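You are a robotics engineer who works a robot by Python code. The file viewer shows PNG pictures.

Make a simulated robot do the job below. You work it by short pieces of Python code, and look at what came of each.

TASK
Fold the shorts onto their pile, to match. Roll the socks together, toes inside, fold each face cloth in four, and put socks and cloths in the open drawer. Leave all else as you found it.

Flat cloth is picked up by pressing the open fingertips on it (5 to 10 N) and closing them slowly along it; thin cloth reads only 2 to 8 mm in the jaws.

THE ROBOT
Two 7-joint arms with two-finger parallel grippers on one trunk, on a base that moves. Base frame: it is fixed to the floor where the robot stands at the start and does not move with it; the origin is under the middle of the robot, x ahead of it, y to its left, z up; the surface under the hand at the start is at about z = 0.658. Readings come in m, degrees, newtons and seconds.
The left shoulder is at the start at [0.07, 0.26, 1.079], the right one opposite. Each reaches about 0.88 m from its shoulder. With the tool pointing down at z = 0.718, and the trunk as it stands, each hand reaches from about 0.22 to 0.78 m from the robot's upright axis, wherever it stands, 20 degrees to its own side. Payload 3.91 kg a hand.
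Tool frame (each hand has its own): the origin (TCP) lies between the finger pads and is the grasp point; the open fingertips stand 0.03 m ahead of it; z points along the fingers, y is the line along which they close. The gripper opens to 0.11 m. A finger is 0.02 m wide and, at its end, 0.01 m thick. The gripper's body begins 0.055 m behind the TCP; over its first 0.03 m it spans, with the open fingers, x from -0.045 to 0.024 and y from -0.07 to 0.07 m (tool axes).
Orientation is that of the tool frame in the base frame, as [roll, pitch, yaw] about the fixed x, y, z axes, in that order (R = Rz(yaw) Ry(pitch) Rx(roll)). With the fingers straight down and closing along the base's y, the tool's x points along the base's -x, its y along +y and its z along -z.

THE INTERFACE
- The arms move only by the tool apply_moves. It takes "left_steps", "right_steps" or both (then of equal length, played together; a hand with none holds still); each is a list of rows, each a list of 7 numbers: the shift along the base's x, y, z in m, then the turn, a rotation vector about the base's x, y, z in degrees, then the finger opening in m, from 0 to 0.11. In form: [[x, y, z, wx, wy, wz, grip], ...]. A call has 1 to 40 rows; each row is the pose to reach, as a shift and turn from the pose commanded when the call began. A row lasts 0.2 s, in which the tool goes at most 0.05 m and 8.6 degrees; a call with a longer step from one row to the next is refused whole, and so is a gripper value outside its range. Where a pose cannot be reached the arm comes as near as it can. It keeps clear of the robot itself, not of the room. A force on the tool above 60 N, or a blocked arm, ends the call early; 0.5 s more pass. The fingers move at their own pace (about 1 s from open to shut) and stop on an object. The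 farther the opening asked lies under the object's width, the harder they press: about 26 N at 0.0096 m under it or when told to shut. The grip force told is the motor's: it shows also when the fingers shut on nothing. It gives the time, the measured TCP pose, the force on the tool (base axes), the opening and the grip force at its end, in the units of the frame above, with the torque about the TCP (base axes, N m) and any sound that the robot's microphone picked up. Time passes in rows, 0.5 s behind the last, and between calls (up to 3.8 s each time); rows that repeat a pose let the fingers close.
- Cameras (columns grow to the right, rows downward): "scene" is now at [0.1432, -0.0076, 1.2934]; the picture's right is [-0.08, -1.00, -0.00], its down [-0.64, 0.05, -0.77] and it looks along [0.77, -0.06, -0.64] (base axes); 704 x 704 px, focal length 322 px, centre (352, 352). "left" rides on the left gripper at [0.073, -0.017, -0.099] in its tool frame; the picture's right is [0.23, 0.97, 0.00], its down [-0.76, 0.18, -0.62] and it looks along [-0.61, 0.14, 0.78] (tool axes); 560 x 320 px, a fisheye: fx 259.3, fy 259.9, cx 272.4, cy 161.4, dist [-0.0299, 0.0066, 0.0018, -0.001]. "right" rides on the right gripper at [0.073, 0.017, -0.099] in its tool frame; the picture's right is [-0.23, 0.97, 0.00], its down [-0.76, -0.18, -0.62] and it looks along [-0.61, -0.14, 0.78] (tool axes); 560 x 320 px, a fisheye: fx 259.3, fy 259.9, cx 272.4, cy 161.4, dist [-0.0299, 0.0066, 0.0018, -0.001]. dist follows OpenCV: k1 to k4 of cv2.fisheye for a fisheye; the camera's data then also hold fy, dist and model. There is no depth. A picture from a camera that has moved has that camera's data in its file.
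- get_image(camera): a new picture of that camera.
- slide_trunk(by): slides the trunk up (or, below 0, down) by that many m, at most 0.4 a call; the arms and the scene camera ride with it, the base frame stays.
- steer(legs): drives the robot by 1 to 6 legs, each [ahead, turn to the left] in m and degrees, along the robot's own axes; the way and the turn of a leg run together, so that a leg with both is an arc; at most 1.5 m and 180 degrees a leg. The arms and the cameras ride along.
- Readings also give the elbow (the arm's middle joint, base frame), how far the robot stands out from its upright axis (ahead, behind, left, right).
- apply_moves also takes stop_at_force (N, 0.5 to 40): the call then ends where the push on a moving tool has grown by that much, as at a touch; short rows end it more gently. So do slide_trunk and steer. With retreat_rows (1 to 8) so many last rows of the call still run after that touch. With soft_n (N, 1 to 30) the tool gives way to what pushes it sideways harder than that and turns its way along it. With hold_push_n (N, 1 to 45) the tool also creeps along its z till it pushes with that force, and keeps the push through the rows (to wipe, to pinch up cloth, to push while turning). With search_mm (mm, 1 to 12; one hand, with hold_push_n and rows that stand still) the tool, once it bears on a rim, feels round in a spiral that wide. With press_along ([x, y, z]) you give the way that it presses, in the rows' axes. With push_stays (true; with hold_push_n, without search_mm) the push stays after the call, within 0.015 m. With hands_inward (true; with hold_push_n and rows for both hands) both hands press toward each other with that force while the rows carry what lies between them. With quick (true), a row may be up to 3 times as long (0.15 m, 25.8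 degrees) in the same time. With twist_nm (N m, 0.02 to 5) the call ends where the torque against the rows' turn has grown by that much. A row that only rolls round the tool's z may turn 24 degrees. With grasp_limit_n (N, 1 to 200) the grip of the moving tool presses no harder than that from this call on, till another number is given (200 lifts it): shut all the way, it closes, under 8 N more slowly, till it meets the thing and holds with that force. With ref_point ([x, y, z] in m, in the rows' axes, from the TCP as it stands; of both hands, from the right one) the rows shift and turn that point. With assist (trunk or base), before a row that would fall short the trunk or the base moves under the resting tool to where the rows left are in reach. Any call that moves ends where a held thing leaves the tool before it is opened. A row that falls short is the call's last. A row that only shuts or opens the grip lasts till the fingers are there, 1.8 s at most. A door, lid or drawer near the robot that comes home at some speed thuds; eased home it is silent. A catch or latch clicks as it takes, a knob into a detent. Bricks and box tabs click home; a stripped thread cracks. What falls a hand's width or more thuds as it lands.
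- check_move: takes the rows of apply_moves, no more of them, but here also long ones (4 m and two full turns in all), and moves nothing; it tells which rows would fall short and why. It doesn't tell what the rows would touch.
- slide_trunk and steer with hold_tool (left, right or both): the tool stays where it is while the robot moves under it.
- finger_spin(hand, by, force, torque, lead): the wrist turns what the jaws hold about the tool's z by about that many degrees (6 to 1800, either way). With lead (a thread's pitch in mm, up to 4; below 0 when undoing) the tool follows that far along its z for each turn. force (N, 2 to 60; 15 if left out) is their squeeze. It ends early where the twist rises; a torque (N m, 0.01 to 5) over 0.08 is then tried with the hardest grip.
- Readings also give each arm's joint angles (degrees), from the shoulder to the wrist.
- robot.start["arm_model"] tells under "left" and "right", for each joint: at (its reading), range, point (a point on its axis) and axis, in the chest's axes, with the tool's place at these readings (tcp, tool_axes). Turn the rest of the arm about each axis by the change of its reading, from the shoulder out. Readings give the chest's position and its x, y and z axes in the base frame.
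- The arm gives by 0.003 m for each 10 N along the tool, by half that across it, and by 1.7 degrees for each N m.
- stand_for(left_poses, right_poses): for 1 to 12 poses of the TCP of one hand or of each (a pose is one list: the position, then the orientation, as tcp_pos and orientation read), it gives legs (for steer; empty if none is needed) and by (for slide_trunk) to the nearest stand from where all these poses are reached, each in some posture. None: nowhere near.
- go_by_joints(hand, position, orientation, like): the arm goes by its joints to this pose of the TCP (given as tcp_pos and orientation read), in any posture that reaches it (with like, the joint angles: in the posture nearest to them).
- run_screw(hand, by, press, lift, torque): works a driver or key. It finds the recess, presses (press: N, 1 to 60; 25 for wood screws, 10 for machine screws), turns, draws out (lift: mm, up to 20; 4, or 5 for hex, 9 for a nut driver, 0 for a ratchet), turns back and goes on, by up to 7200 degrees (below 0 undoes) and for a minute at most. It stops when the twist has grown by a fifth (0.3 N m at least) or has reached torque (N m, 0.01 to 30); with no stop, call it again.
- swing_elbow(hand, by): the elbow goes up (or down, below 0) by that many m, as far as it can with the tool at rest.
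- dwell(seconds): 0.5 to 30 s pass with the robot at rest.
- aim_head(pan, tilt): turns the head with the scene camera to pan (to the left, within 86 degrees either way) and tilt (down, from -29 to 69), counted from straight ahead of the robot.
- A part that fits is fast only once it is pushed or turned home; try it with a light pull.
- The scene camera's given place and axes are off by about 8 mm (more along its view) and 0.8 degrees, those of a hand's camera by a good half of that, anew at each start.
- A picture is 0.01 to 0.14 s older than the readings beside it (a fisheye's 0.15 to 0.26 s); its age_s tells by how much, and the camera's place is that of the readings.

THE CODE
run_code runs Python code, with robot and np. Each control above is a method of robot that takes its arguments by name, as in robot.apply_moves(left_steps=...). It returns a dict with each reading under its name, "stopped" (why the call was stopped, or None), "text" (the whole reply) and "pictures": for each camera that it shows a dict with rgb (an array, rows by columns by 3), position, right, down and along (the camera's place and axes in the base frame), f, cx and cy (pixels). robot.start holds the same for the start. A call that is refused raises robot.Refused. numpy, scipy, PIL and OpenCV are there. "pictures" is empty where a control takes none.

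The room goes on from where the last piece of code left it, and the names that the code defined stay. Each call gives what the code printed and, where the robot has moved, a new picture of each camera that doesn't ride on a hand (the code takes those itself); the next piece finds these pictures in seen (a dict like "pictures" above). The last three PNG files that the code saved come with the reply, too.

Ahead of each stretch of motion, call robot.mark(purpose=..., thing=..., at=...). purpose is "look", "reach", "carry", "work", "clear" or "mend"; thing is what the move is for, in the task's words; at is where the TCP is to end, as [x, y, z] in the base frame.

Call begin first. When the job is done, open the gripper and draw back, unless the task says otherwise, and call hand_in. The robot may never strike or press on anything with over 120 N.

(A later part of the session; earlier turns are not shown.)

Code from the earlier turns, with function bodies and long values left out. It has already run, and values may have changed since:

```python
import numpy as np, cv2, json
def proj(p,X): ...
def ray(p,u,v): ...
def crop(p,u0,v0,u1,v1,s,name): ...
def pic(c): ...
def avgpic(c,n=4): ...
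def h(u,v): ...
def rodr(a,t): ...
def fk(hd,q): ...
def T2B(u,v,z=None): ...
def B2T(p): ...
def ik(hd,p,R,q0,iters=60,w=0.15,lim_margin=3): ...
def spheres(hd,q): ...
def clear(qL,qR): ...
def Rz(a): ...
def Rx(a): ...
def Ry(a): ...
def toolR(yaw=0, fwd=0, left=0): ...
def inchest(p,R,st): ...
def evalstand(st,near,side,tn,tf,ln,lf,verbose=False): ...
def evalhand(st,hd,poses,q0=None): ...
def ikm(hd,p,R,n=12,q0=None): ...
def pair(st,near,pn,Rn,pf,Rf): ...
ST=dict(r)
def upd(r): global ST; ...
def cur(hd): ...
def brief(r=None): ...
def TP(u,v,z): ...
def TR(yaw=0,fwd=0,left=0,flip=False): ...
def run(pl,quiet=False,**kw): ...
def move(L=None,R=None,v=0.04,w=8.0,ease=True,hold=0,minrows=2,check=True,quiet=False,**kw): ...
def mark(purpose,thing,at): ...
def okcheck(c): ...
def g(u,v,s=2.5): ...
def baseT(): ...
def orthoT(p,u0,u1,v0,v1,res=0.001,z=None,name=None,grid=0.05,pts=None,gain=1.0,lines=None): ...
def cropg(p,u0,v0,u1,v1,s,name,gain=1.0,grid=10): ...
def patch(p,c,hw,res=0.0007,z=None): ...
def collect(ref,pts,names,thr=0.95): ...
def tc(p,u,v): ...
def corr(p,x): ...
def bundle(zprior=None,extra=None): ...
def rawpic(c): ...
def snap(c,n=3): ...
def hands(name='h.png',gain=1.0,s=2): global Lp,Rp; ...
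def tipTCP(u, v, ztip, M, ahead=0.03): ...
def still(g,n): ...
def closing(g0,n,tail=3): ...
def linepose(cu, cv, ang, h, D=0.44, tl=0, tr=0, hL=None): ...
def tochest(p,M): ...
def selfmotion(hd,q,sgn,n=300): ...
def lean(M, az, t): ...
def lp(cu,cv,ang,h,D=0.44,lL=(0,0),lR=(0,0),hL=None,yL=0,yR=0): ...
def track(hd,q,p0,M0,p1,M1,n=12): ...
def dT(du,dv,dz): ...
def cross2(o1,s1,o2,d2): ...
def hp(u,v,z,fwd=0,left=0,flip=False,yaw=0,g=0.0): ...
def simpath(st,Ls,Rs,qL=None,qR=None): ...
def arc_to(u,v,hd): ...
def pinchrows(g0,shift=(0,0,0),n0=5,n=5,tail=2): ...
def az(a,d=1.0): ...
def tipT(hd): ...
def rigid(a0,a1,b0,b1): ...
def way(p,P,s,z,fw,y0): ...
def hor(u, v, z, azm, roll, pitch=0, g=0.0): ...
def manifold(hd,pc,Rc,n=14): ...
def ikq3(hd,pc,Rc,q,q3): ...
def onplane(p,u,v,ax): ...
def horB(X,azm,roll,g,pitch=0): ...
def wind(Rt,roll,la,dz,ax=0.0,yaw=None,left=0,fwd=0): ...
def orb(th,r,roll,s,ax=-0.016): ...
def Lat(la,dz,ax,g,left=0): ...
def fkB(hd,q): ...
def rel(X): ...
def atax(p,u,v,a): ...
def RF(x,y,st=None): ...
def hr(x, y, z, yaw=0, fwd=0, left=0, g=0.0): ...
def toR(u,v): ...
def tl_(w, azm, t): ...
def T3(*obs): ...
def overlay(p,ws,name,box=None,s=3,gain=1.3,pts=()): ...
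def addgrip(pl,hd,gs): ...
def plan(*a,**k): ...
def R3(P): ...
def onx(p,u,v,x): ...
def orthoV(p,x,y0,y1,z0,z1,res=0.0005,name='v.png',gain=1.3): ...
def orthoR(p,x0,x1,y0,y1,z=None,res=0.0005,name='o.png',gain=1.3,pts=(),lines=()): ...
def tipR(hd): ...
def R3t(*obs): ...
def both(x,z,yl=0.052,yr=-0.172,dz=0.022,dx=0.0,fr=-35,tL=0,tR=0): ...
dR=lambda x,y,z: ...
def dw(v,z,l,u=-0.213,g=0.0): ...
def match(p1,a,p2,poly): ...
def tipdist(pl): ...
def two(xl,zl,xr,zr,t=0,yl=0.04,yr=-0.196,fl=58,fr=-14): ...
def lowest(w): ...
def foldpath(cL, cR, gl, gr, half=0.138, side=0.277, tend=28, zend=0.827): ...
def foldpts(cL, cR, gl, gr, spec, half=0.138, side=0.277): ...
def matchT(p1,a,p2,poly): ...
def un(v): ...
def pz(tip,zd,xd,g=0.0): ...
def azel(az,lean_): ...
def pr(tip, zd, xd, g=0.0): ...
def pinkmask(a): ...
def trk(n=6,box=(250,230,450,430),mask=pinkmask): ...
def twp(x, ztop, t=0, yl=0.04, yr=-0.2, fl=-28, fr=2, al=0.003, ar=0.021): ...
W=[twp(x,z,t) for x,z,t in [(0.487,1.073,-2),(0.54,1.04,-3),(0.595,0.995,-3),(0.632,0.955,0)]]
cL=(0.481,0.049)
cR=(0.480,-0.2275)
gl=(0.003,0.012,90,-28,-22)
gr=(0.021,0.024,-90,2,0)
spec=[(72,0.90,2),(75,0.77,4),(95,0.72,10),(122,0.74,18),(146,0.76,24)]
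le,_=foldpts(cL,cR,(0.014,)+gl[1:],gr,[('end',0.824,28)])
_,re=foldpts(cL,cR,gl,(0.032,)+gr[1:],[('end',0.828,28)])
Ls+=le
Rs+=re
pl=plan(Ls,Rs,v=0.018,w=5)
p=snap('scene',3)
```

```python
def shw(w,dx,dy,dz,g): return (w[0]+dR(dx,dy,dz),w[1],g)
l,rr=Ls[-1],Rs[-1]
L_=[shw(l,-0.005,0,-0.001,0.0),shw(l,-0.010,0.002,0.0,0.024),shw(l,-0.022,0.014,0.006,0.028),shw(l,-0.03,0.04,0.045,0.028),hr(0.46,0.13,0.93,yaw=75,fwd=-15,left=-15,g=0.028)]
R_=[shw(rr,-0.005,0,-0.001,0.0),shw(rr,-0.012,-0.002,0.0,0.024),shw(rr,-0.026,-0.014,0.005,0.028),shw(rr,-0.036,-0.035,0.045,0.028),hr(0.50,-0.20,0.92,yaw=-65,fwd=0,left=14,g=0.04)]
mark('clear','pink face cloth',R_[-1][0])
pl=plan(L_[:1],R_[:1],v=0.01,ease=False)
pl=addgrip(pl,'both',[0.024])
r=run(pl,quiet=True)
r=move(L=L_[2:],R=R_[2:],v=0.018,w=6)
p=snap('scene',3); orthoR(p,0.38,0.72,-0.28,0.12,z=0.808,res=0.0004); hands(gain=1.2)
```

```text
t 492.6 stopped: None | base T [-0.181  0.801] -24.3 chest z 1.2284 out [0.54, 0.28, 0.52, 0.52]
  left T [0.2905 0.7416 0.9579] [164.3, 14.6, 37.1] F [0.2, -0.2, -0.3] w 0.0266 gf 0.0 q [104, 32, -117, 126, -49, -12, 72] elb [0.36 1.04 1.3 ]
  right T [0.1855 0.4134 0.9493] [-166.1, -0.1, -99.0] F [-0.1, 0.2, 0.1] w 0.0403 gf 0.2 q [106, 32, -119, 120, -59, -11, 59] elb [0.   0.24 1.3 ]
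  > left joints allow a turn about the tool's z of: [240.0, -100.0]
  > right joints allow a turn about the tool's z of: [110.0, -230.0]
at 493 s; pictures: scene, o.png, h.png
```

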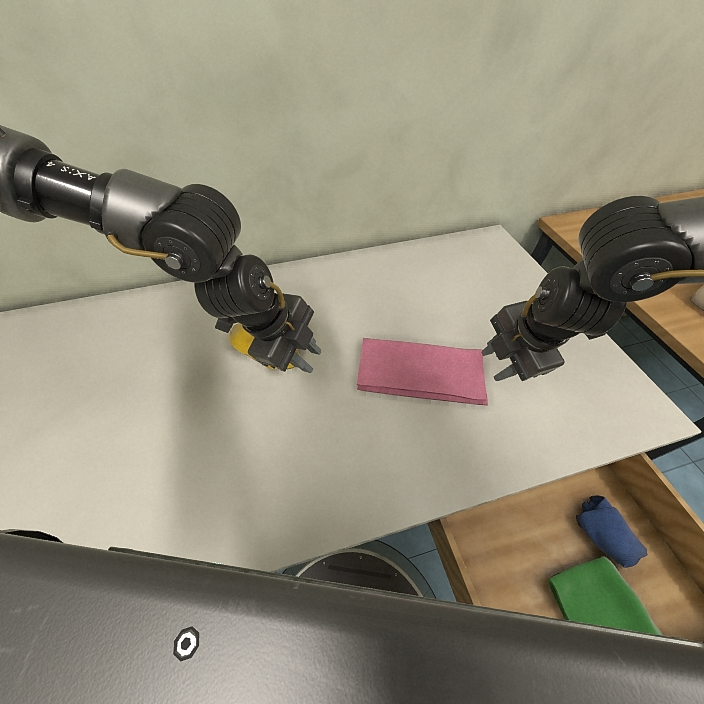

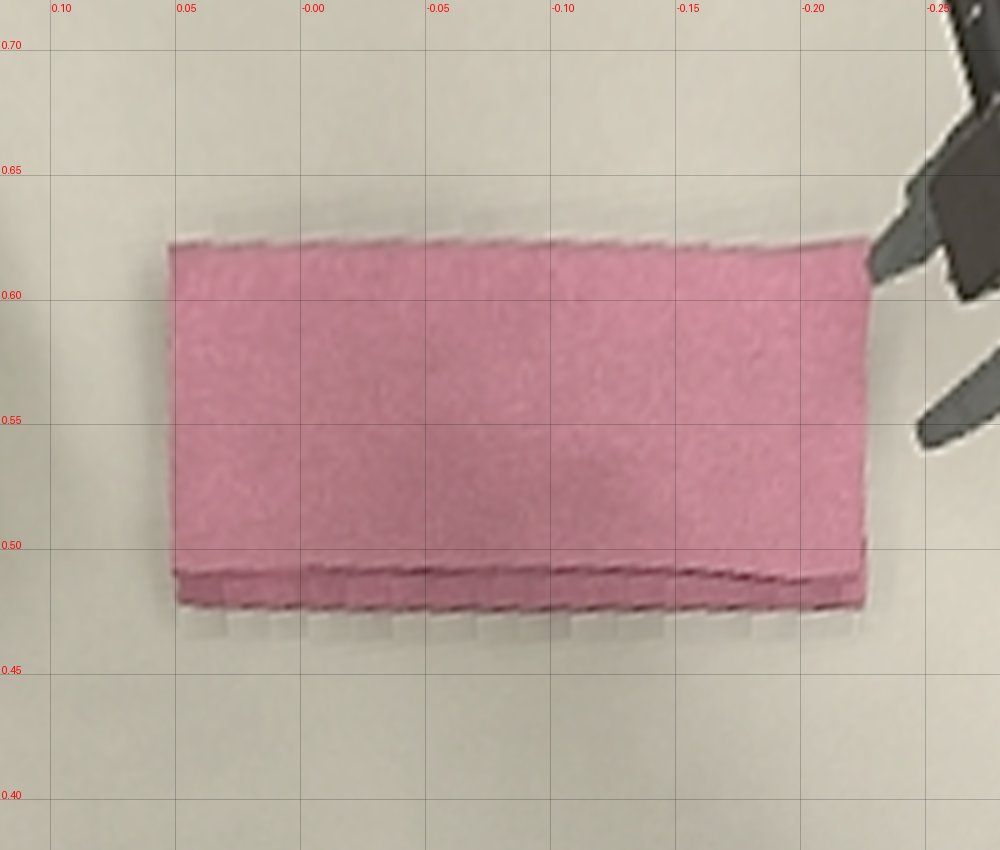

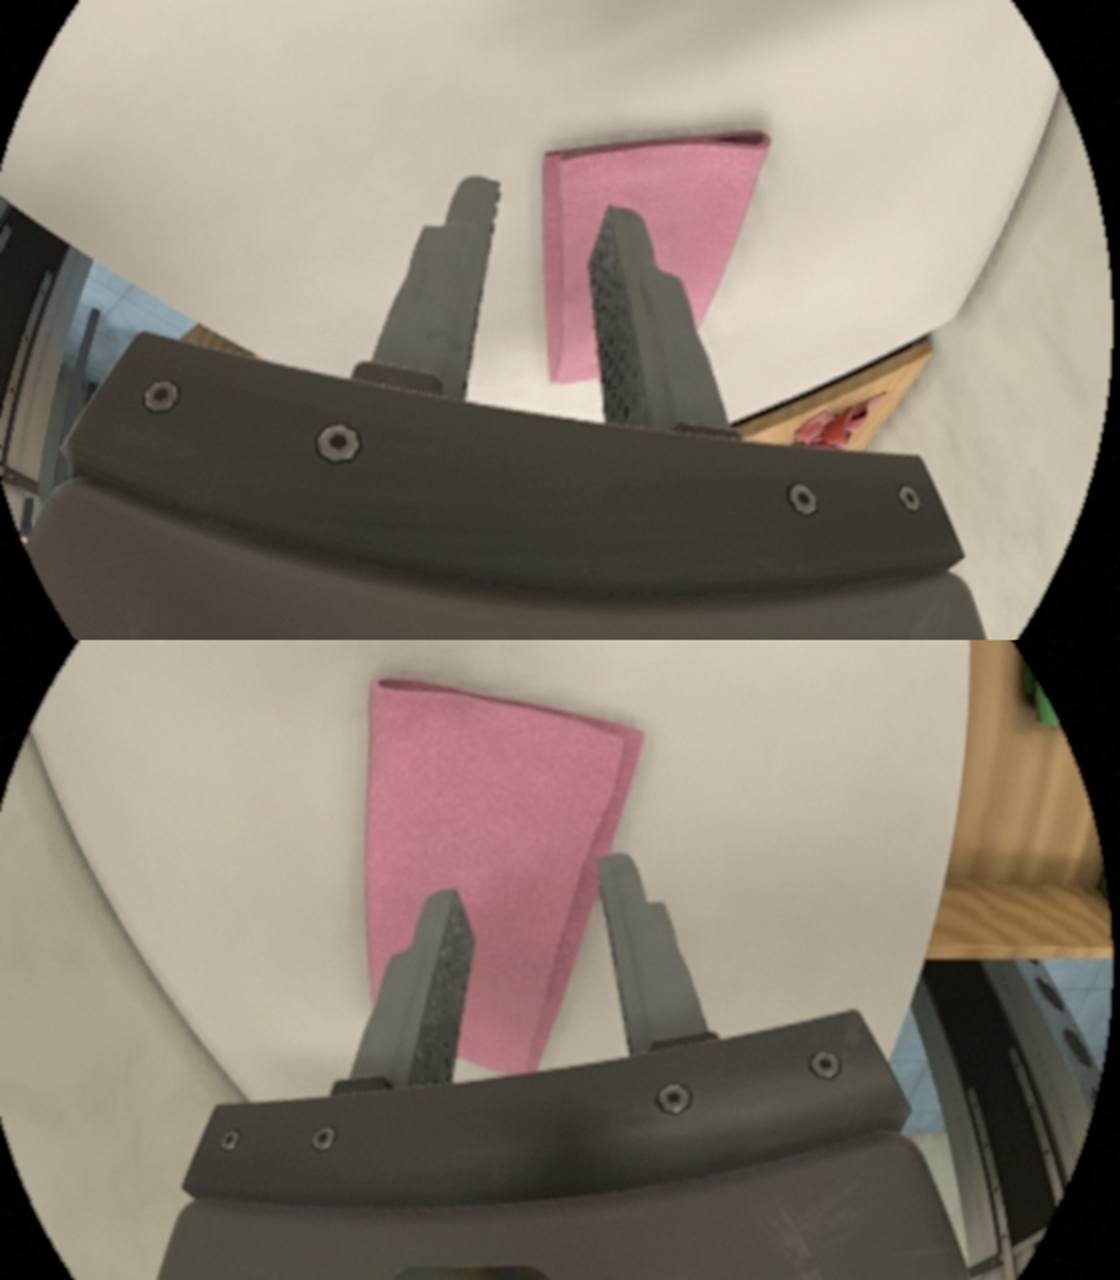

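```python
hov=hr(0.546,-0.088,0.817,yaw=0,g=0.07)
mark('reach','pink face cloth',hov[0])
r=move(R=[hr(0.535,-0.115,0.875,yaw=-15,left=3,g=0.065),hov],v=0.03,quiet=True)
mark('work','pink face cloth',hov[0])
r=run(dict(right_steps=pinchrows(0.07,n0=5,n=8,tail=4)),hold_push_n=7)
p=snap('scene',3); cropg(p,340,300,510,420,7,'c.png',gain=1.2); hands(gain=1.2)
```

```text
t 501.7 stopped: None | base T [-0.181  0.801] -24.3 chest z 1.2277 out [0.65, 0.28, 0.52, 0.33]
  left T [0.2899 0.7418 0.9581] [164.2, 14.5, 37.1] F [0.1, -0.4, -0.3] w 0.0266 gf 0.1 q [104, 32, -117, 126, -49, -12, 72] elb [0.36 1.04 1.3 ]
  right T [0.2819 0.4962 0.8364] [179.8, 0.0, -34.3] F [-1.1, 0.6, 6.8] w 0.0123 gf 11.9 q [94, 4, -128, 81, -53, 9, -10] elb [0.12 0.38 1.24]
  > right joints allow a turn about the tool's z of: [200.0, -170.0]
at 502 s; pictures: scene, c.png, h.png
```

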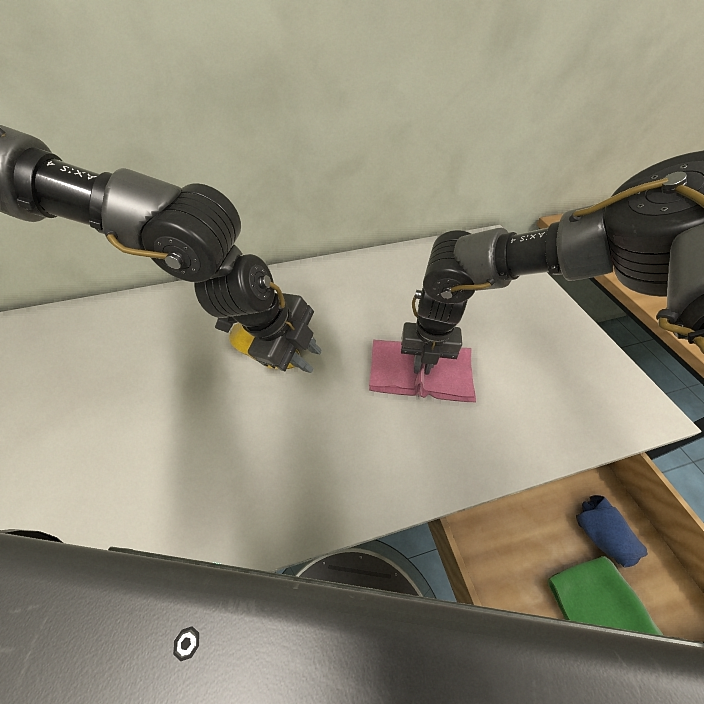

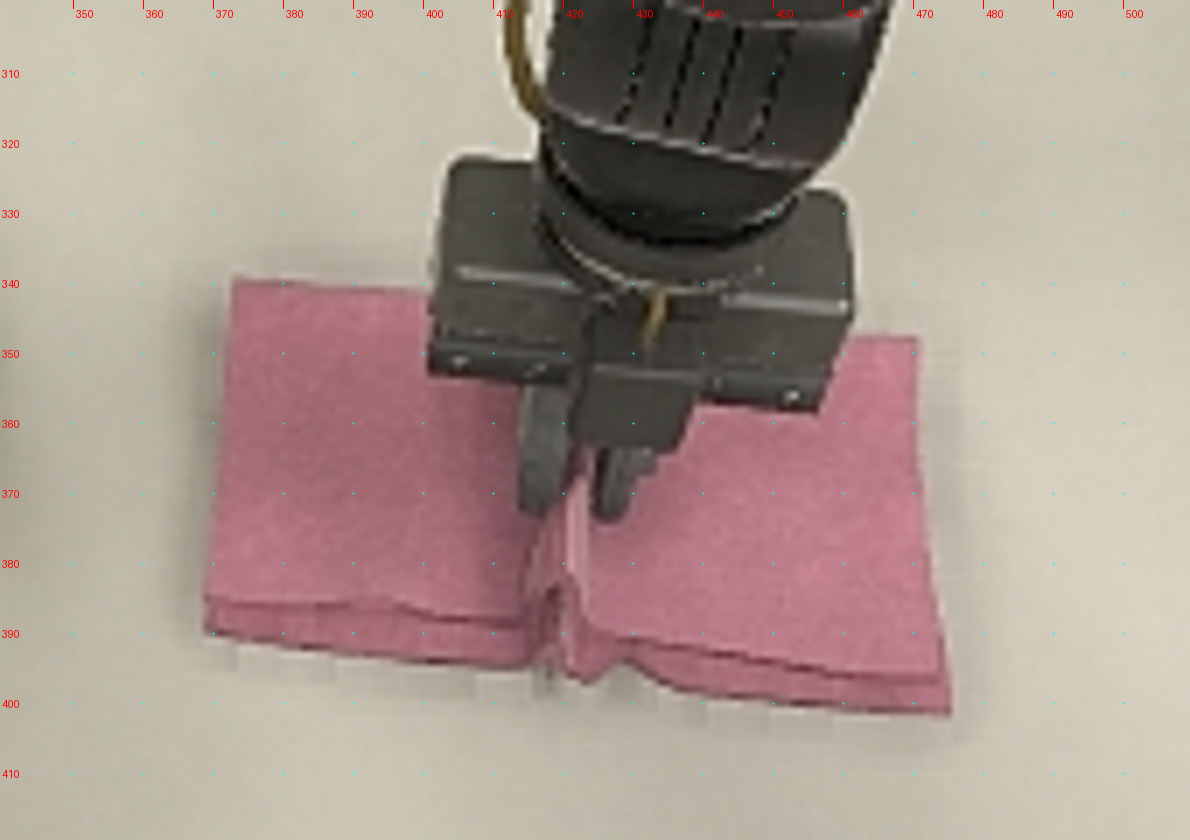

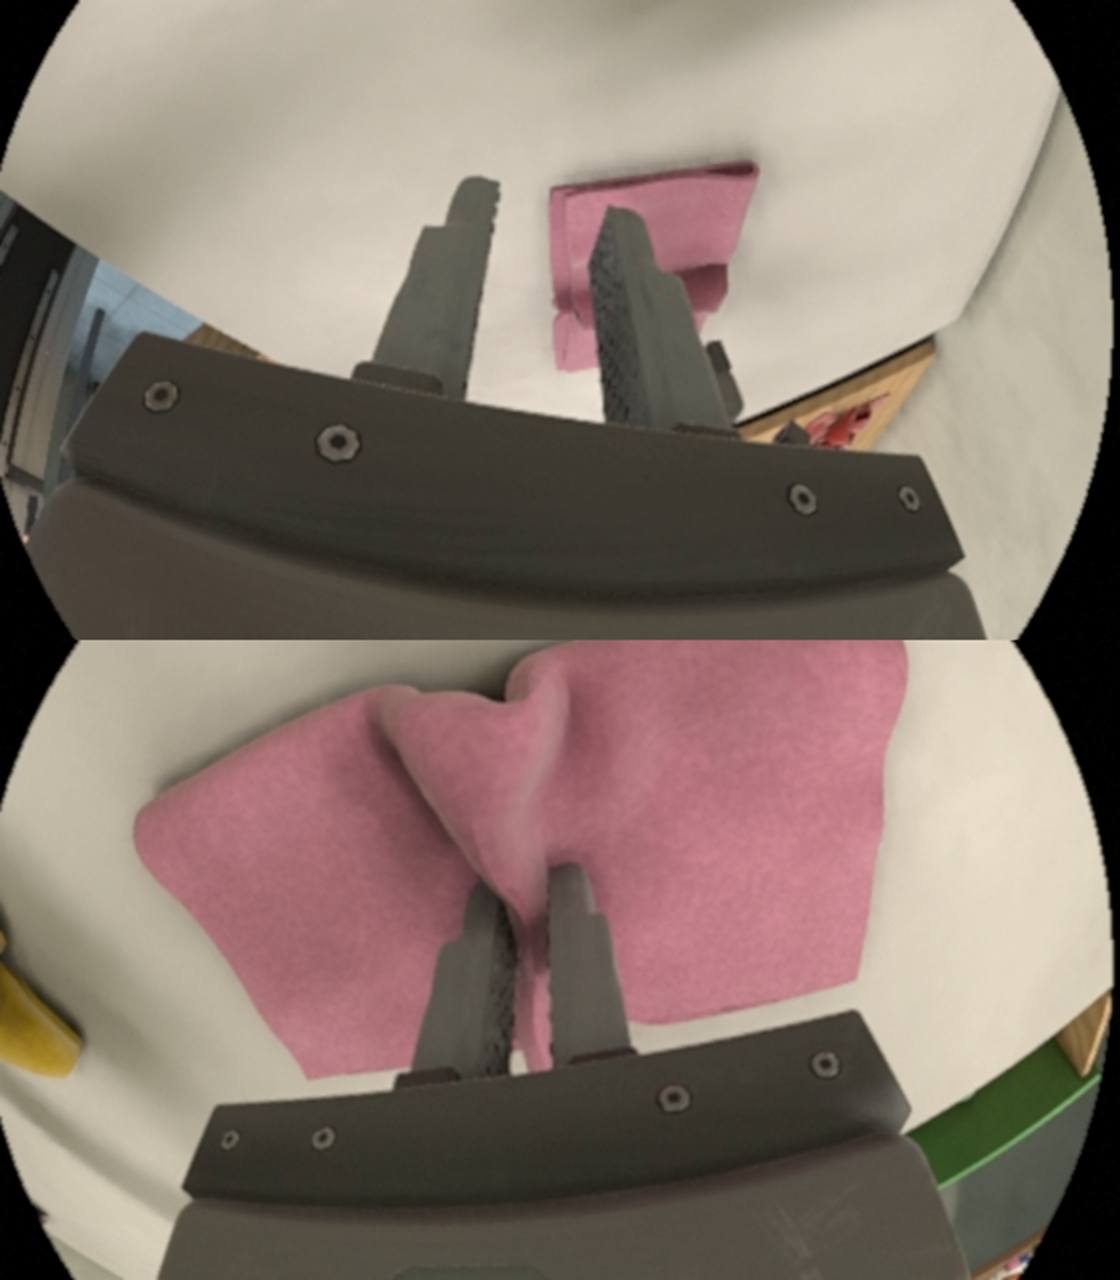

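```python
ws=[hr(0.546,-0.088,0.85,yaw=0),hr(0.535,-0.088,0.91,yaw=0),hr(0.50,-0.09,0.965,yaw=0)]
mark('work','pink face cloth',ws[-1][0])
r=move(R=ws,v=0.013)
p=snap('scene',3); cropg(p,385,305,485,425,9,'c.png',gain=1.3); hands(gain=1.2)
```

```text
t 505.1 stopped: None | base T [-0.181  0.801] -24.3 chest z 1.2272 out [0.6, 0.28, 0.52, 0.37]
  left T [0.2903 0.7415 0.9578] [164.3, 14.5, 37.1] F [0.1, -0.2, -0.2] w 0.0266 gf 0.0 q [104, 32, -117, 126, -49, -12, 72] elb [0.36 1.04 1.3 ]
  right T [0.2373 0.5126 0.992 ] [-179.9, 0.0, -34.3] F [0.0, 0.3, -0.6] w 0.0109 gf 12.4 q [112, 10, -118, 103, -62, 16, 2] elb [0.09 0.35 1.35]
  > right joints allow a turn about the tool's z of: [170.0, -180.0]
at 506 s; pictures: scene, c.png, h.png
```

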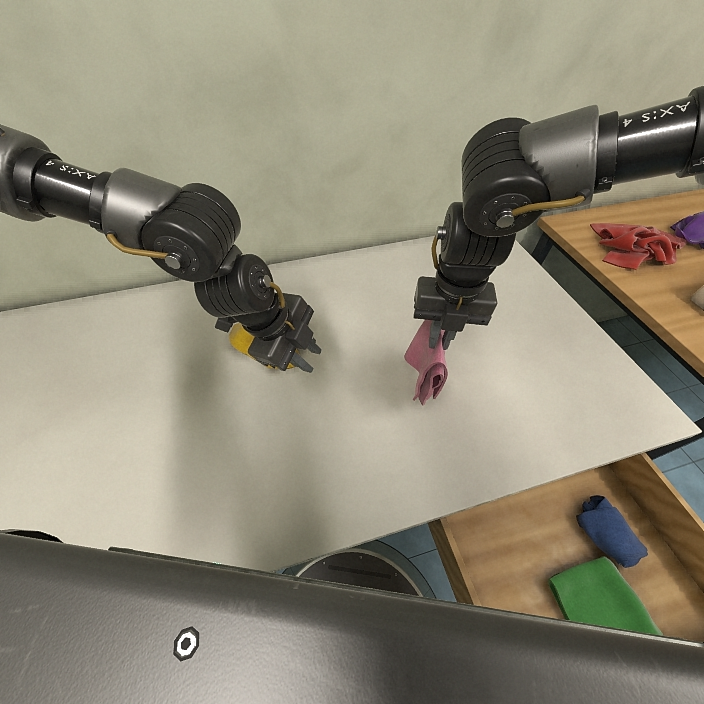

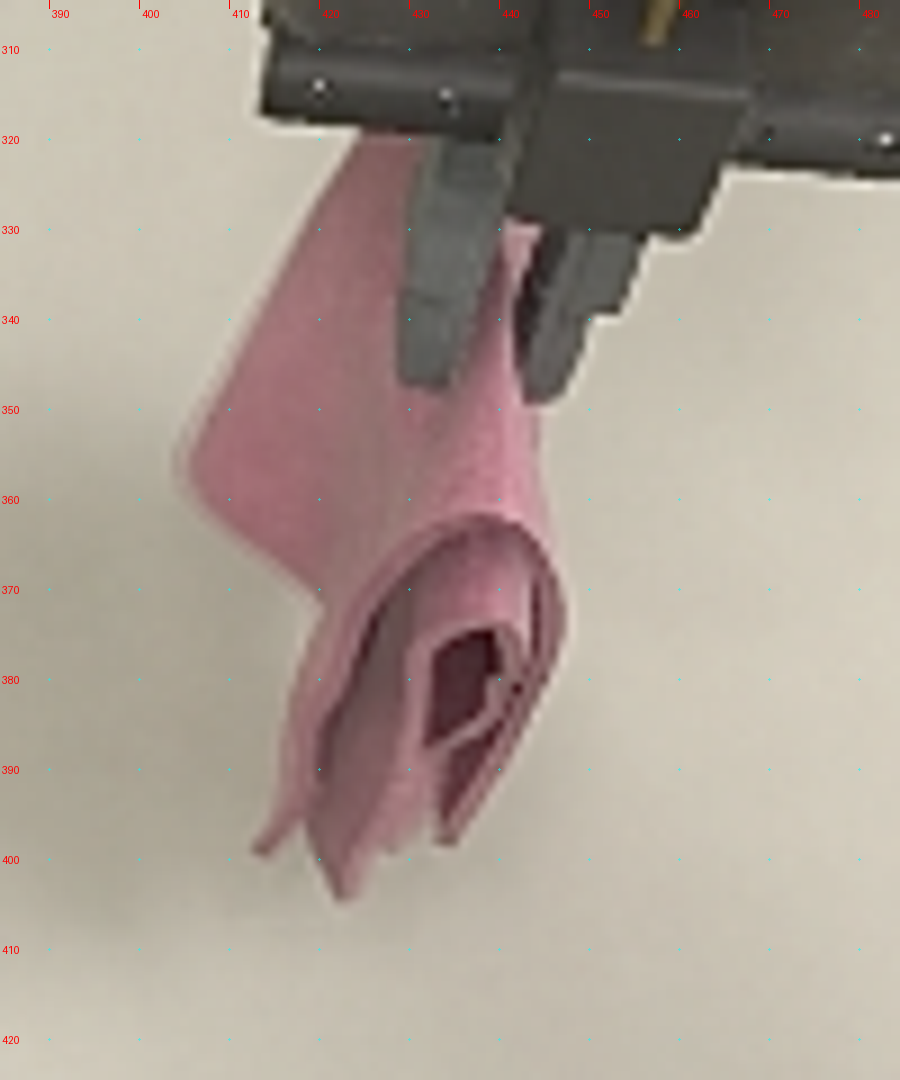

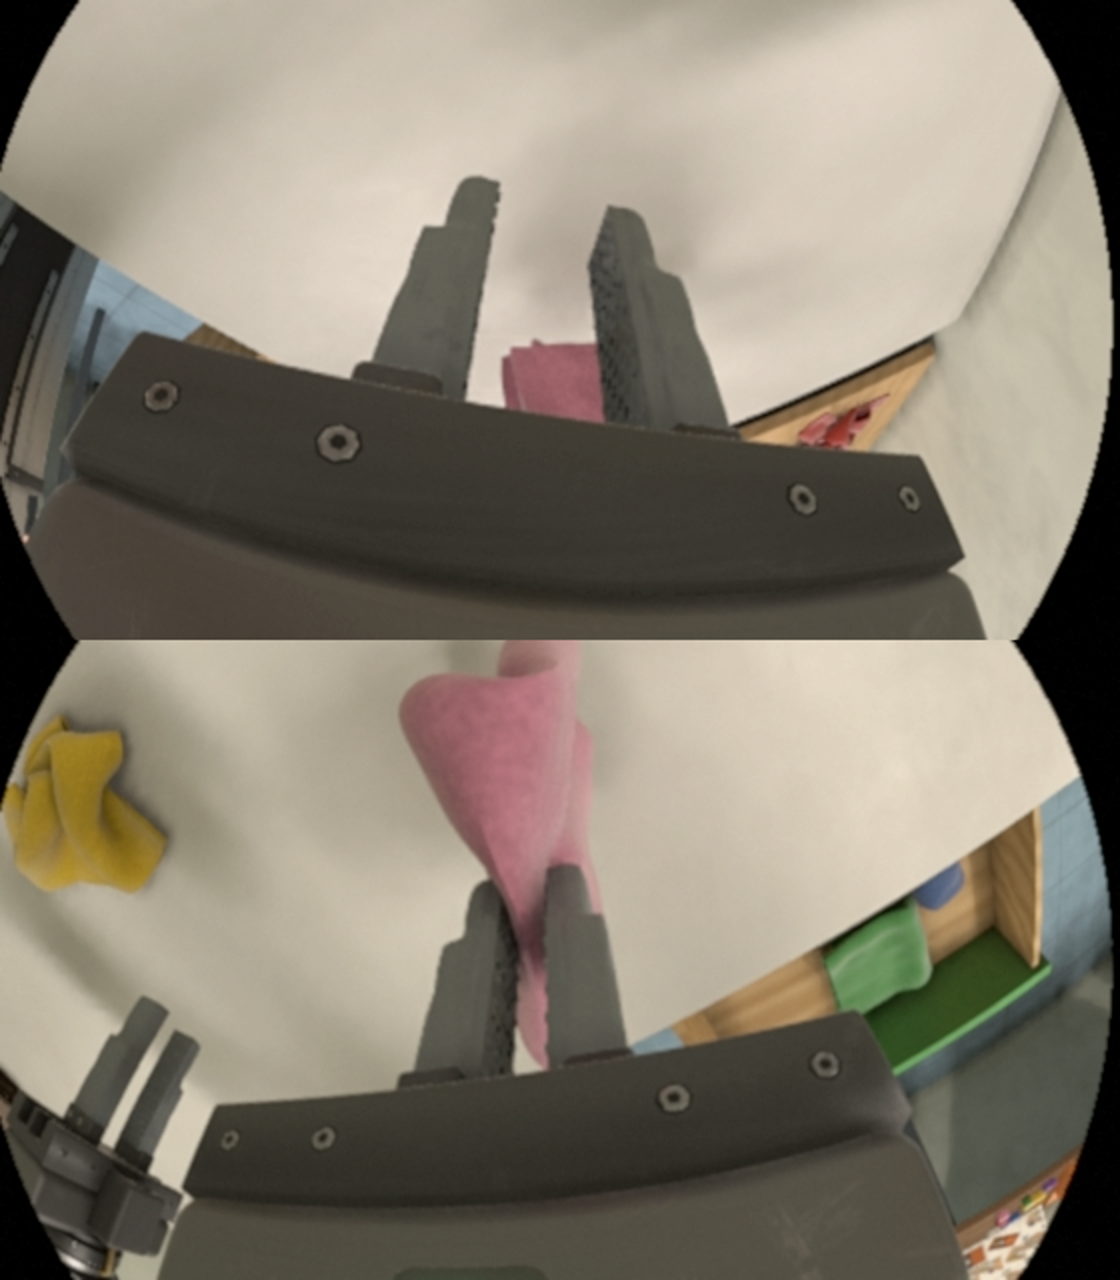

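```python
p=snap('scene',4); cropg(p,395,330,465,415,13,'c.png',gain=1.5); Lp=snap('left',4); cropg(Lp,235,150,325,225,11,'c2.png',gain=1.5)
R3t((p,422.5,404.5),(Lp,251.5,178.5)); R3t((p,413,399.5),(Lp,256,173.5)); R3t((p,434,398.5),(Lp,267,170))
```

```text
[ 0.4392 -0.0852  0.8458] [0.0001 0.0001]
[ 0.4461 -0.0662  0.8499] [0.0007 0.0007]
[ 0.4667 -0.1118  0.8221] [0.002 0.002]
at 507 s; pictures: c.png, c2.png
```

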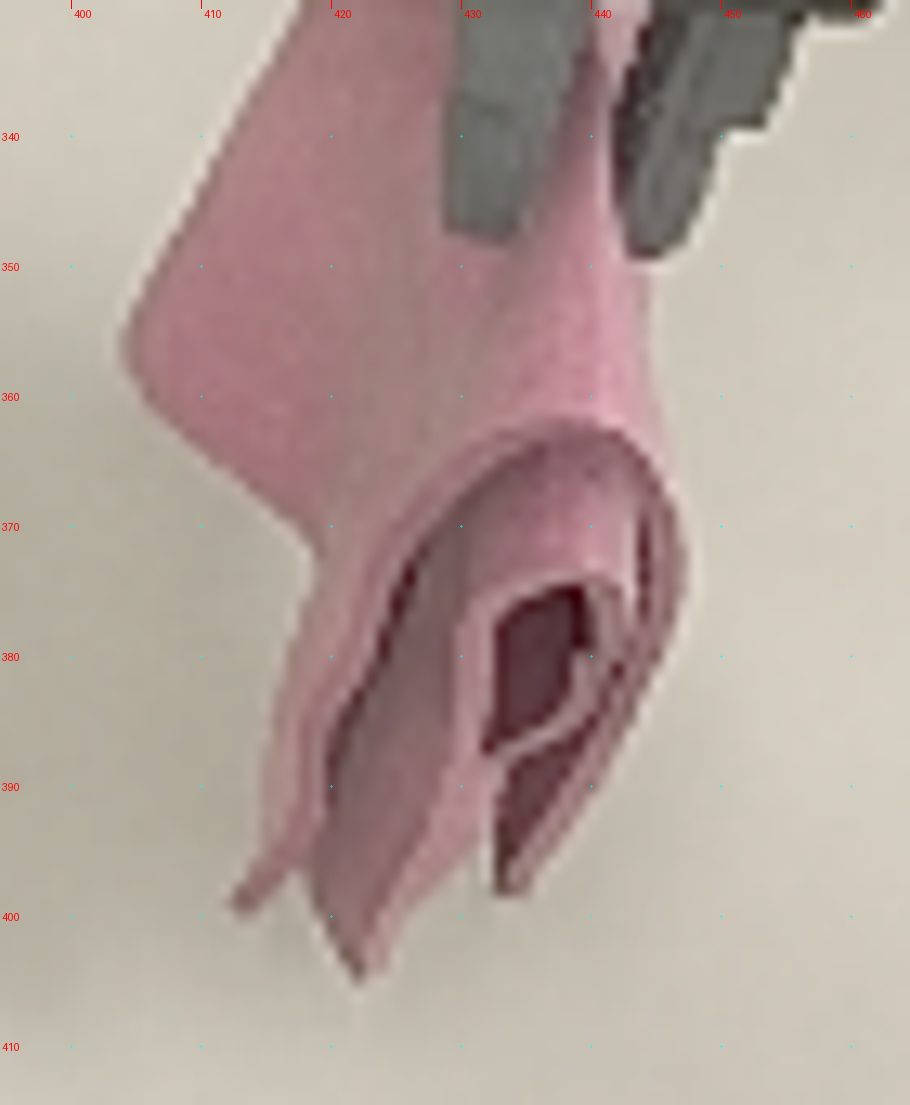

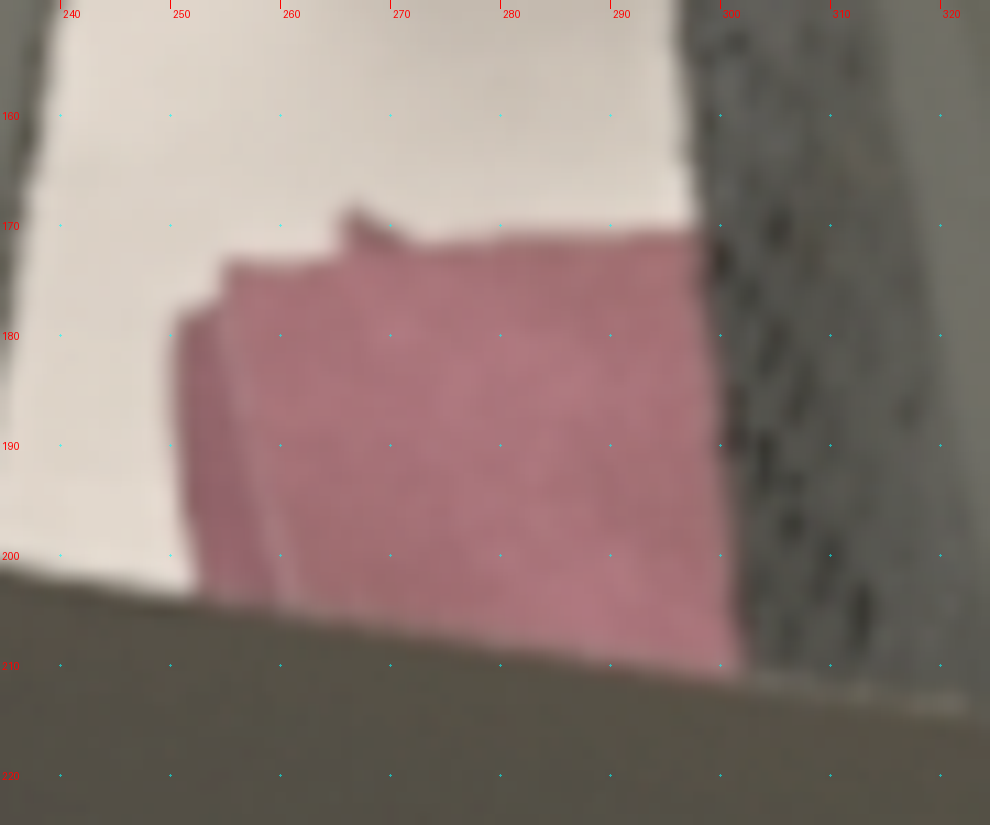

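```python
d=ray(Lp,266,168.3); o=np.array(Lp['position'])
for t in np.arange(0.30,0.42,0.015):
    X=o+d*t; print(R3(X).round(3),proj(p,X[None])[0].round(1))
tip=tipR('right'); print(tip)
for px in [(434,398.5),(438,362),(438,374.5),(432,387.5),(404,356)]:
    d=ray(p,*px); o=np.array(p['position']); print(px,[R3(o+d*t).round(3).tolist() for t in np.arange(0.52,0.74,0.04)])
Rp=snap('right',4); cropg(Rp,180,0,330,215,5,'c2.png',gain=1.4)
```

```text
[ 0.458 -0.022  0.872] [392.  385.3]
[ 0.459 -0.035  0.864] [398.1 387.8]
[ 0.46  -0.047  0.857] [404.2 390.2]
[ 0.461 -0.06   0.849] [410.2 392.5]
[ 0.462 -0.073  0.841] [416.  394.8]
[ 0.463 -0.086  0.833] [421.8 397.1]
[ 0.463 -0.099  0.825] [427.5 399.3]
[ 0.464 -0.111  0.818] [433.  401.5]
[ 0.4994 -0.0908  0.962 ]
(434, 398.5) [[0.385, -0.082, 0.97], [0.404, -0.089, 0.935], [0.424, -0.096, 0.901], [0.443, -0.103, 0.867], [0.463, -0.11, 0.833], [0.482, -0.117, 0.799]]
(438, 362) [[0.433, -0.083, 1.001], [0.456, -0.09, 0.969], [0.479, -0.097, 0.937], [0.502, -0.104, 0.905], [0.525, -0.111, 0.873], [0.548, -0.118, 0.841]]
(438, 374.5) [[0.417, -0.085, 0.99], [0.438, -0.092, 0.957], [0.46, -0.099, 0.925], [0.482, -0.106, 0.892], [0.504, -0.114, 0.859], [0.526, -0.121, 0.827]]
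(432, 387.5) [[0.399, -0.078, 0.977], [0.42, -0.084, 0.944], [0.441, -0.091, 0.91], [0.461, -0.098, 0.877], [0.482, -0.105, 0.843], [0.502, -0.111, 0.809]]
(404, 356) [[0.44, -0.03, 0.997], [0.463, -0.033, 0.965], [0.487, -0.036, 0.933], [0.511, -0.039, 0.901], [0.534, -0.042, 0.869], [0.558, -0.045, 0.837]]
at 507 s; pictures: c2.png
```

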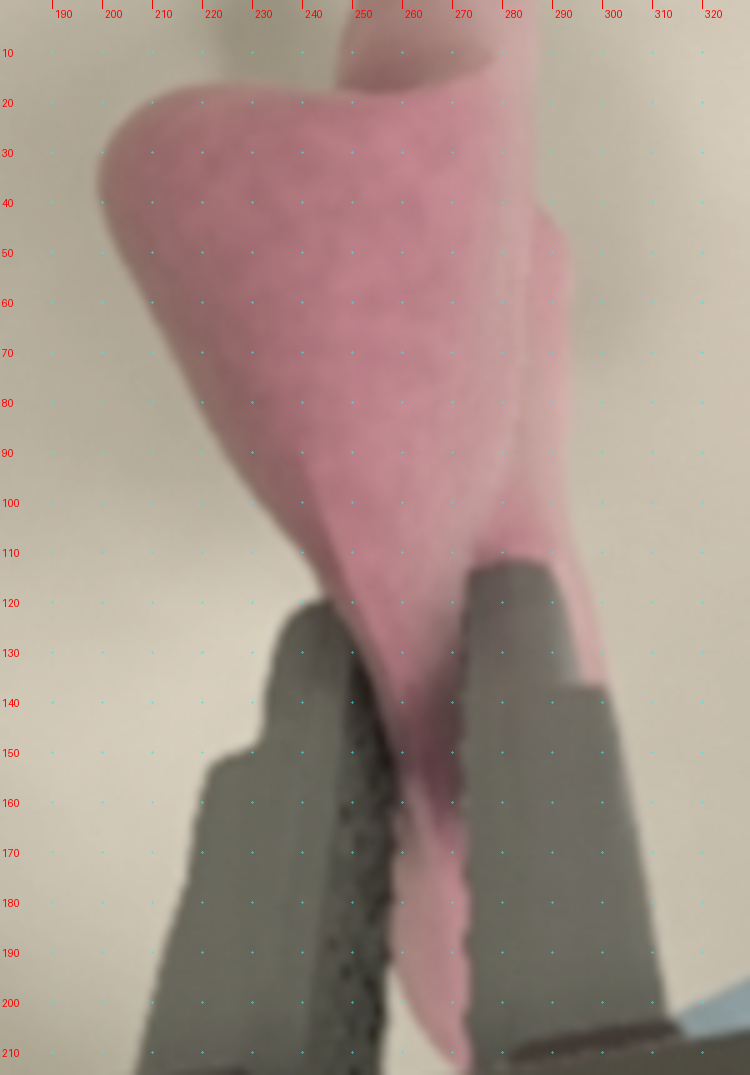

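```python
pW2=p; LW2=Lp; RW2=Rp
mark('carry','pink face cloth',TP(-0.07,0.33,0.71))
r=upd(robot.steer(legs=[[-0.04,-37]])); brief(r)
p=snap('scene',3); hands(gain=1.2)
def dw2(v,z,l,u=-0.07,t=6,g=0.0):
    # camera on the -u side; fingers lean toward +v by l and toward +u by t
    zd=un([np.tan(np.radians(t)),np.tan(np.radians(l)),-1]); return pz((u,v,z),zd,(-1,0,0),g)
ws=[hp(-0.085,0.40,0.955,flip=True,yaw=-120,g=0),dw2(0.47,0.90,8,-0.092,4),dw2(0.505,0.83,12,-0.09),dw2(0.512,0.795,14,-0.085),dw2(0.485,0.770,17,-0.08),dw2(0.44,0.752,20,-0.077),dw2(0.395,0.729,23,-0.073),dw2(0.365,0.714,24,-0.071),dw2(0.34,0.70,25,-0.07),dw2(0.33,0.688,26,-0.07)]
simpath((*baseT(),ST['chest position'][2]),[cur('left')]*len(ws),ws,np.array(ST['left_joint angles']),np.array(ST['right_joint angles']))
for w_ in ws[2:]:
    P=np.array([B2T(w_[0]+w_[1]@np.array(q)) for q in [(-0.045,0.025,-0.055),(-0.045,-0.025,-0.055),(-0.045,0,-0.11),(-0.045,0,-0.16),(-0.022,0.07,-0.055),(0.024,0.07,-0.055),(-0.022,-0.07,-0.055),(0.093,0.03,-0.085)]]); print(P.round(3).tolist())
```

```text
t 509.3 stopped: None | base T [-0.208  0.825] -61.8 chest z 1.2273 out [0.6, 0.28, 0.51, 0.37]
  left T [0.1253 0.4909 0.9581] [164.4, 14.4, -0.8] F [-0.1, -0.2, -0.2] w 0.0266 gf 0.0 q [105, 32, -118, 126, -48, -11, 72] elb [0.36 0.68 1.3 ]
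  right T [-0.0572  0.343   0.9914] [-179.8, 0.1, -71.9] F [0.1, -0.1, -0.4] w 0.0101 gf 12.1 q [112, 10, -118, 103, -62, 16, 2] elb [-0.28  0.31  1.35]
 l [105, 31, -117, 127, -49, -12, 73] e0.000/0 d0.366 elb[0.36 0.68 1.3 ] r [108, 13, -110, 118, -68, 8, 72] e0.000/0 d0.403 elb[-0.28  0.3   1.34] [0.132 0.197]
 l [105, 31, -117, 127, -49, -12, 73] e0.000/0 d0.366 elb[0.36 0.68 1.3 ] r [97, 14, -108, 124, -64, -1, 137] e0.000/0 d0.375 elb[-0.28  0.28  1.26] [0.147 0.168]
 l [105, 31, -117, 127, -49, -12, 73] e0.000/0 d0.366 elb[0.36 0.68 1.3 ] r [86, 13, -111, 121, -60, -10, 133] e0.000/0 d0.389 elb[-0.28  0.28  1.19] [0.154 0.144]
 l [105, 31, -117, 127, -49, -12, 73] e0.000/0 d0.366 elb[0.36 0.68 1.3 ] r [82, 12, -113, 116, -57, -11, 128] e0.000/0 d0.412 elb[-0.28  0.29  1.16] [0.15  0.144]
 l [105, 31, -117, 127, -49, -12, 73] e0.000/0 d0.366 elb[0.36 0.68 1.3 ] r [79, 15, -114, 108, -54, -6, 118] e0.000/0 d0.448 elb[-0.29  0.29  1.14] [0.151 0.176]
 l [105, 31, -117, 127, -49, -12, 73] e0.000/0 d0.366 elb[0.36 0.68 1.3 ] r [78, 17, -114, 97, -52, 3, 107] e0.000/0 d0.492 elb[-0.31  0.28  1.14] [0.165 0.209]
 l [105, 31, -117, 127, -49, -12, 73] e0.000/0 d0.366 elb[0.36 0.68 1.3 ] r [77, 16, -116, 83, -51, 13, 97] e0.000/0 d0.542 elb[-0.3   0.29  1.13] [0.188 0.205]
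 l [105, 31, -117, 127, -49, -12, 73] e0.000/0 d0.366 elb[0.36 0.68 1.3 ] r [76, 14, -118, 73, -51, 19, 91] e0.000/0 d0.573 elb[-0.29  0.29  1.12] [0.208 0.201]
 l [105, 31, -117, 127, -49, -12, 73] e0.000/0 d0.366 elb[0.36 0.68 1.3 ] r [75, 11, -121, 63, -50, 26, 86] e0.000/0 d0.600 elb[-0.28  0.3   1.11] [0.229 0.195]
 l [105, 31, -117, 127, -49, -12, 73] e0.000/0 d0.366 elb[0.36 0.68 1.3 ] r [73, 9, -123, 56, -50, 31, 83] e0.000/0 d0.617 elb[-0.27  0.31  1.1 ] [0.241 0.189]
[[-0.054, 0.511, 0.922], [-0.054, 0.462, 0.912], [-0.06, 0.475, 0.971], [-0.065, 0.465, 1.019], [-0.077, 0.555, 0.929], [-0.123, 0.556, 0.925], [-0.077, 0.418, 0.9], [-0.194, 0.513, 0.939]]
[[-0.049, 0.515, 0.888], [-0.049, 0.466, 0.875], [-0.054, 0.477, 0.935], [-0.06, 0.465, 0.983], [-0.072, 0.559, 0.896], [-0.117, 0.56, 0.892], [-0.072, 0.423, 0.862], [-0.189, 0.516, 0.904]]
[[-0.044, 0.483, 0.862], [-0.044, 0.435, 0.848], [-0.049, 0.443, 0.908], [-0.054, 0.428, 0.955], [-0.067, 0.527, 0.873], [-0.112, 0.528, 0.869], [-0.067, 0.393, 0.833], [-0.184, 0.483, 0.879]]
[[-0.041, 0.433, 0.844], [-0.041, 0.386, 0.827], [-0.046, 0.391, 0.887], [-0.051, 0.374, 0.934], [-0.063, 0.476, 0.857], [-0.109, 0.478, 0.853], [-0.063, 0.345, 0.81], [-0.181, 0.432, 0.861]]
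[[-0.036, 0.383, 0.821], [-0.036, 0.337, 0.801], [-0.042, 0.339, 0.861], [-0.047, 0.319, 0.907], [-0.059, 0.426, 0.836], [-0.105, 0.427, 0.832], [-0.059, 0.297, 0.781], [-0.177, 0.381, 0.838]]
[[-0.034, 0.352, 0.805], [-0.034, 0.306, 0.785], [-0.04, 0.307, 0.845], [-0.044, 0.286, 0.891], [-0.057, 0.394, 0.822], [-0.103, 0.395, 0.818], [-0.057, 0.266, 0.765], [-0.175, 0.349, 0.823]]
[[-0.033, 0.325, 0.791], [-0.033, 0.28, 0.77], [-0.038, 0.279, 0.83], [-0.043, 0.258, 0.875], [-0.056, 0.367, 0.808], [-0.102, 0.369, 0.804], [-0.056, 0.24, 0.749], [-0.173, 0.323, 0.808]]
[[-0.033, 0.314, 0.779], [-0.033, 0.269, 0.757], [-0.038, 0.267, 0.817], [-0.043, 0.245, 0.862], [-0.056, 0.355, 0.797], [-0.102, 0.357, 0.793], [-0.056, 0.229, 0.735], [-0.173, 0.311, 0.796]]
at 510 s; pictures: scene, h.png
```

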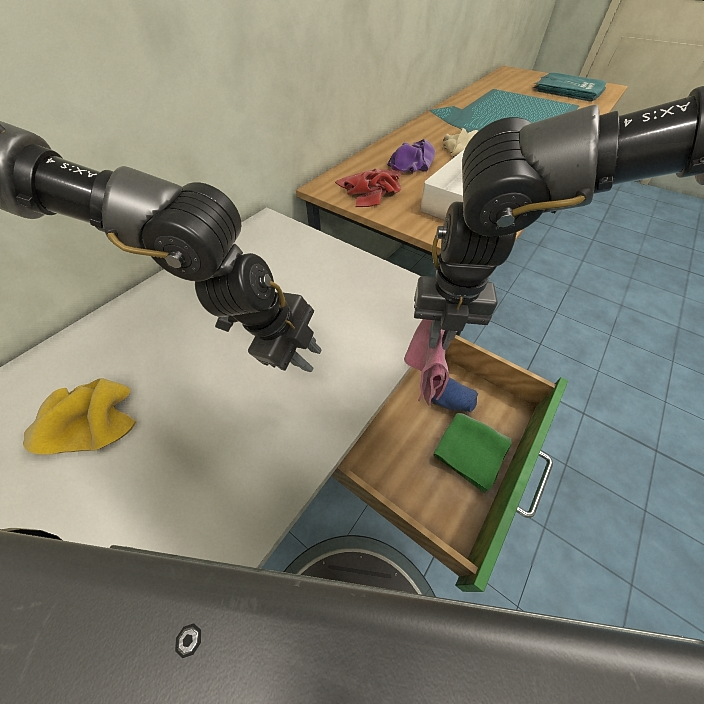

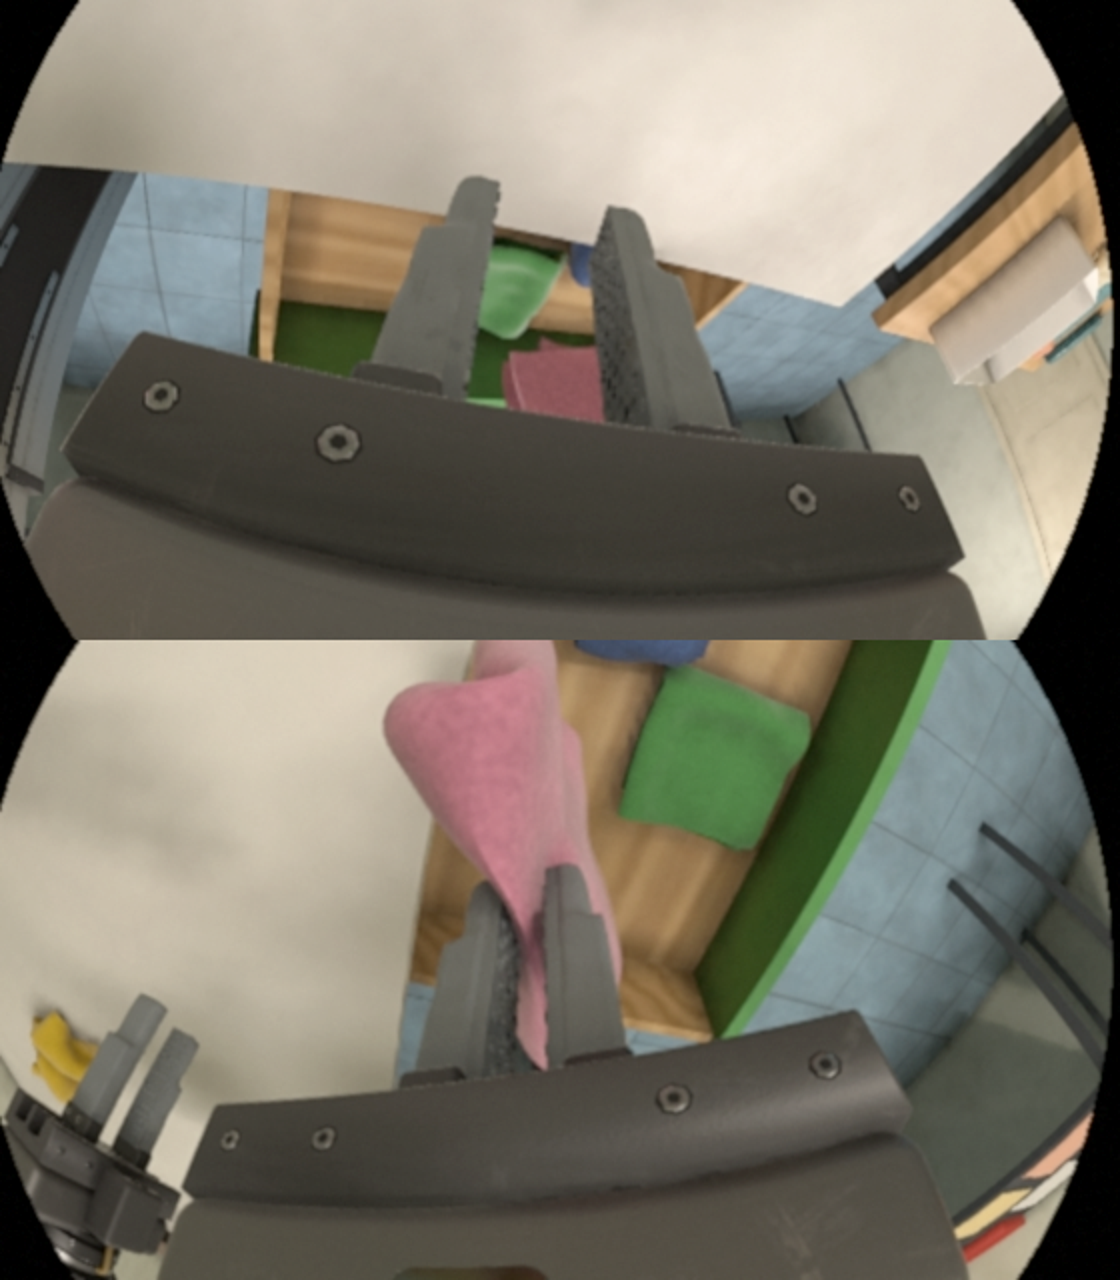

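```python
ws=[hp(-0.085,0.40,0.955,flip=True,yaw=-120,g=0),dw2(0.47,0.90,8,-0.092,4),dw2(0.505,0.83,12,-0.09),dw2(0.512,0.795,14,-0.085),dw2(0.487,0.770,17,-0.08),dw2(0.445,0.752,20,-0.076),dw2(0.40,0.729,22,-0.072),dw2(0.37,0.714,23,-0.069),dw2(0.345,0.70,24,-0.067)]
pl=plan(None,ws,v=0.03,w=8); print(len(pl['right_steps']))
r=move(R=ws,v=0.03)
p=snap('scene',3); cropg(p,350,350,510,500,7,'c.png',gain=1.3); orthoT(p,-0.32,0.02,0.12,0.58,res=0.0005,z=0.675,name='o.png',gain=1.4)
hands(gain=1.4)
```

```text
27
t 517.0 stopped: None | base T [-0.208  0.825] -61.8 chest z 1.2267 out [0.62, 0.28, 0.51, 0.39]
  left T [0.1255 0.4912 0.9581] [164.3, 14.5, -0.8] F [0.0, -0.4, -0.1] w 0.0266 gf 0.1 q [105, 32, -118, 126, -48, -11, 72] elb [0.36 0.68 1.3 ]
  right T [-0.0697  0.333   0.7269] [155.9, 5.1, 167.8] F [0.3, 0.4, -0.3] w 0.0084 gf 11.8 q [75, 11, -120, 64, -51, 24, 87] elb [-0.28  0.31  1.11]
  > right joints allow a turn about the tool's z of: [110.0, -280.0]
at 517 s; pictures: scene, c.png, o.png, h.png
```

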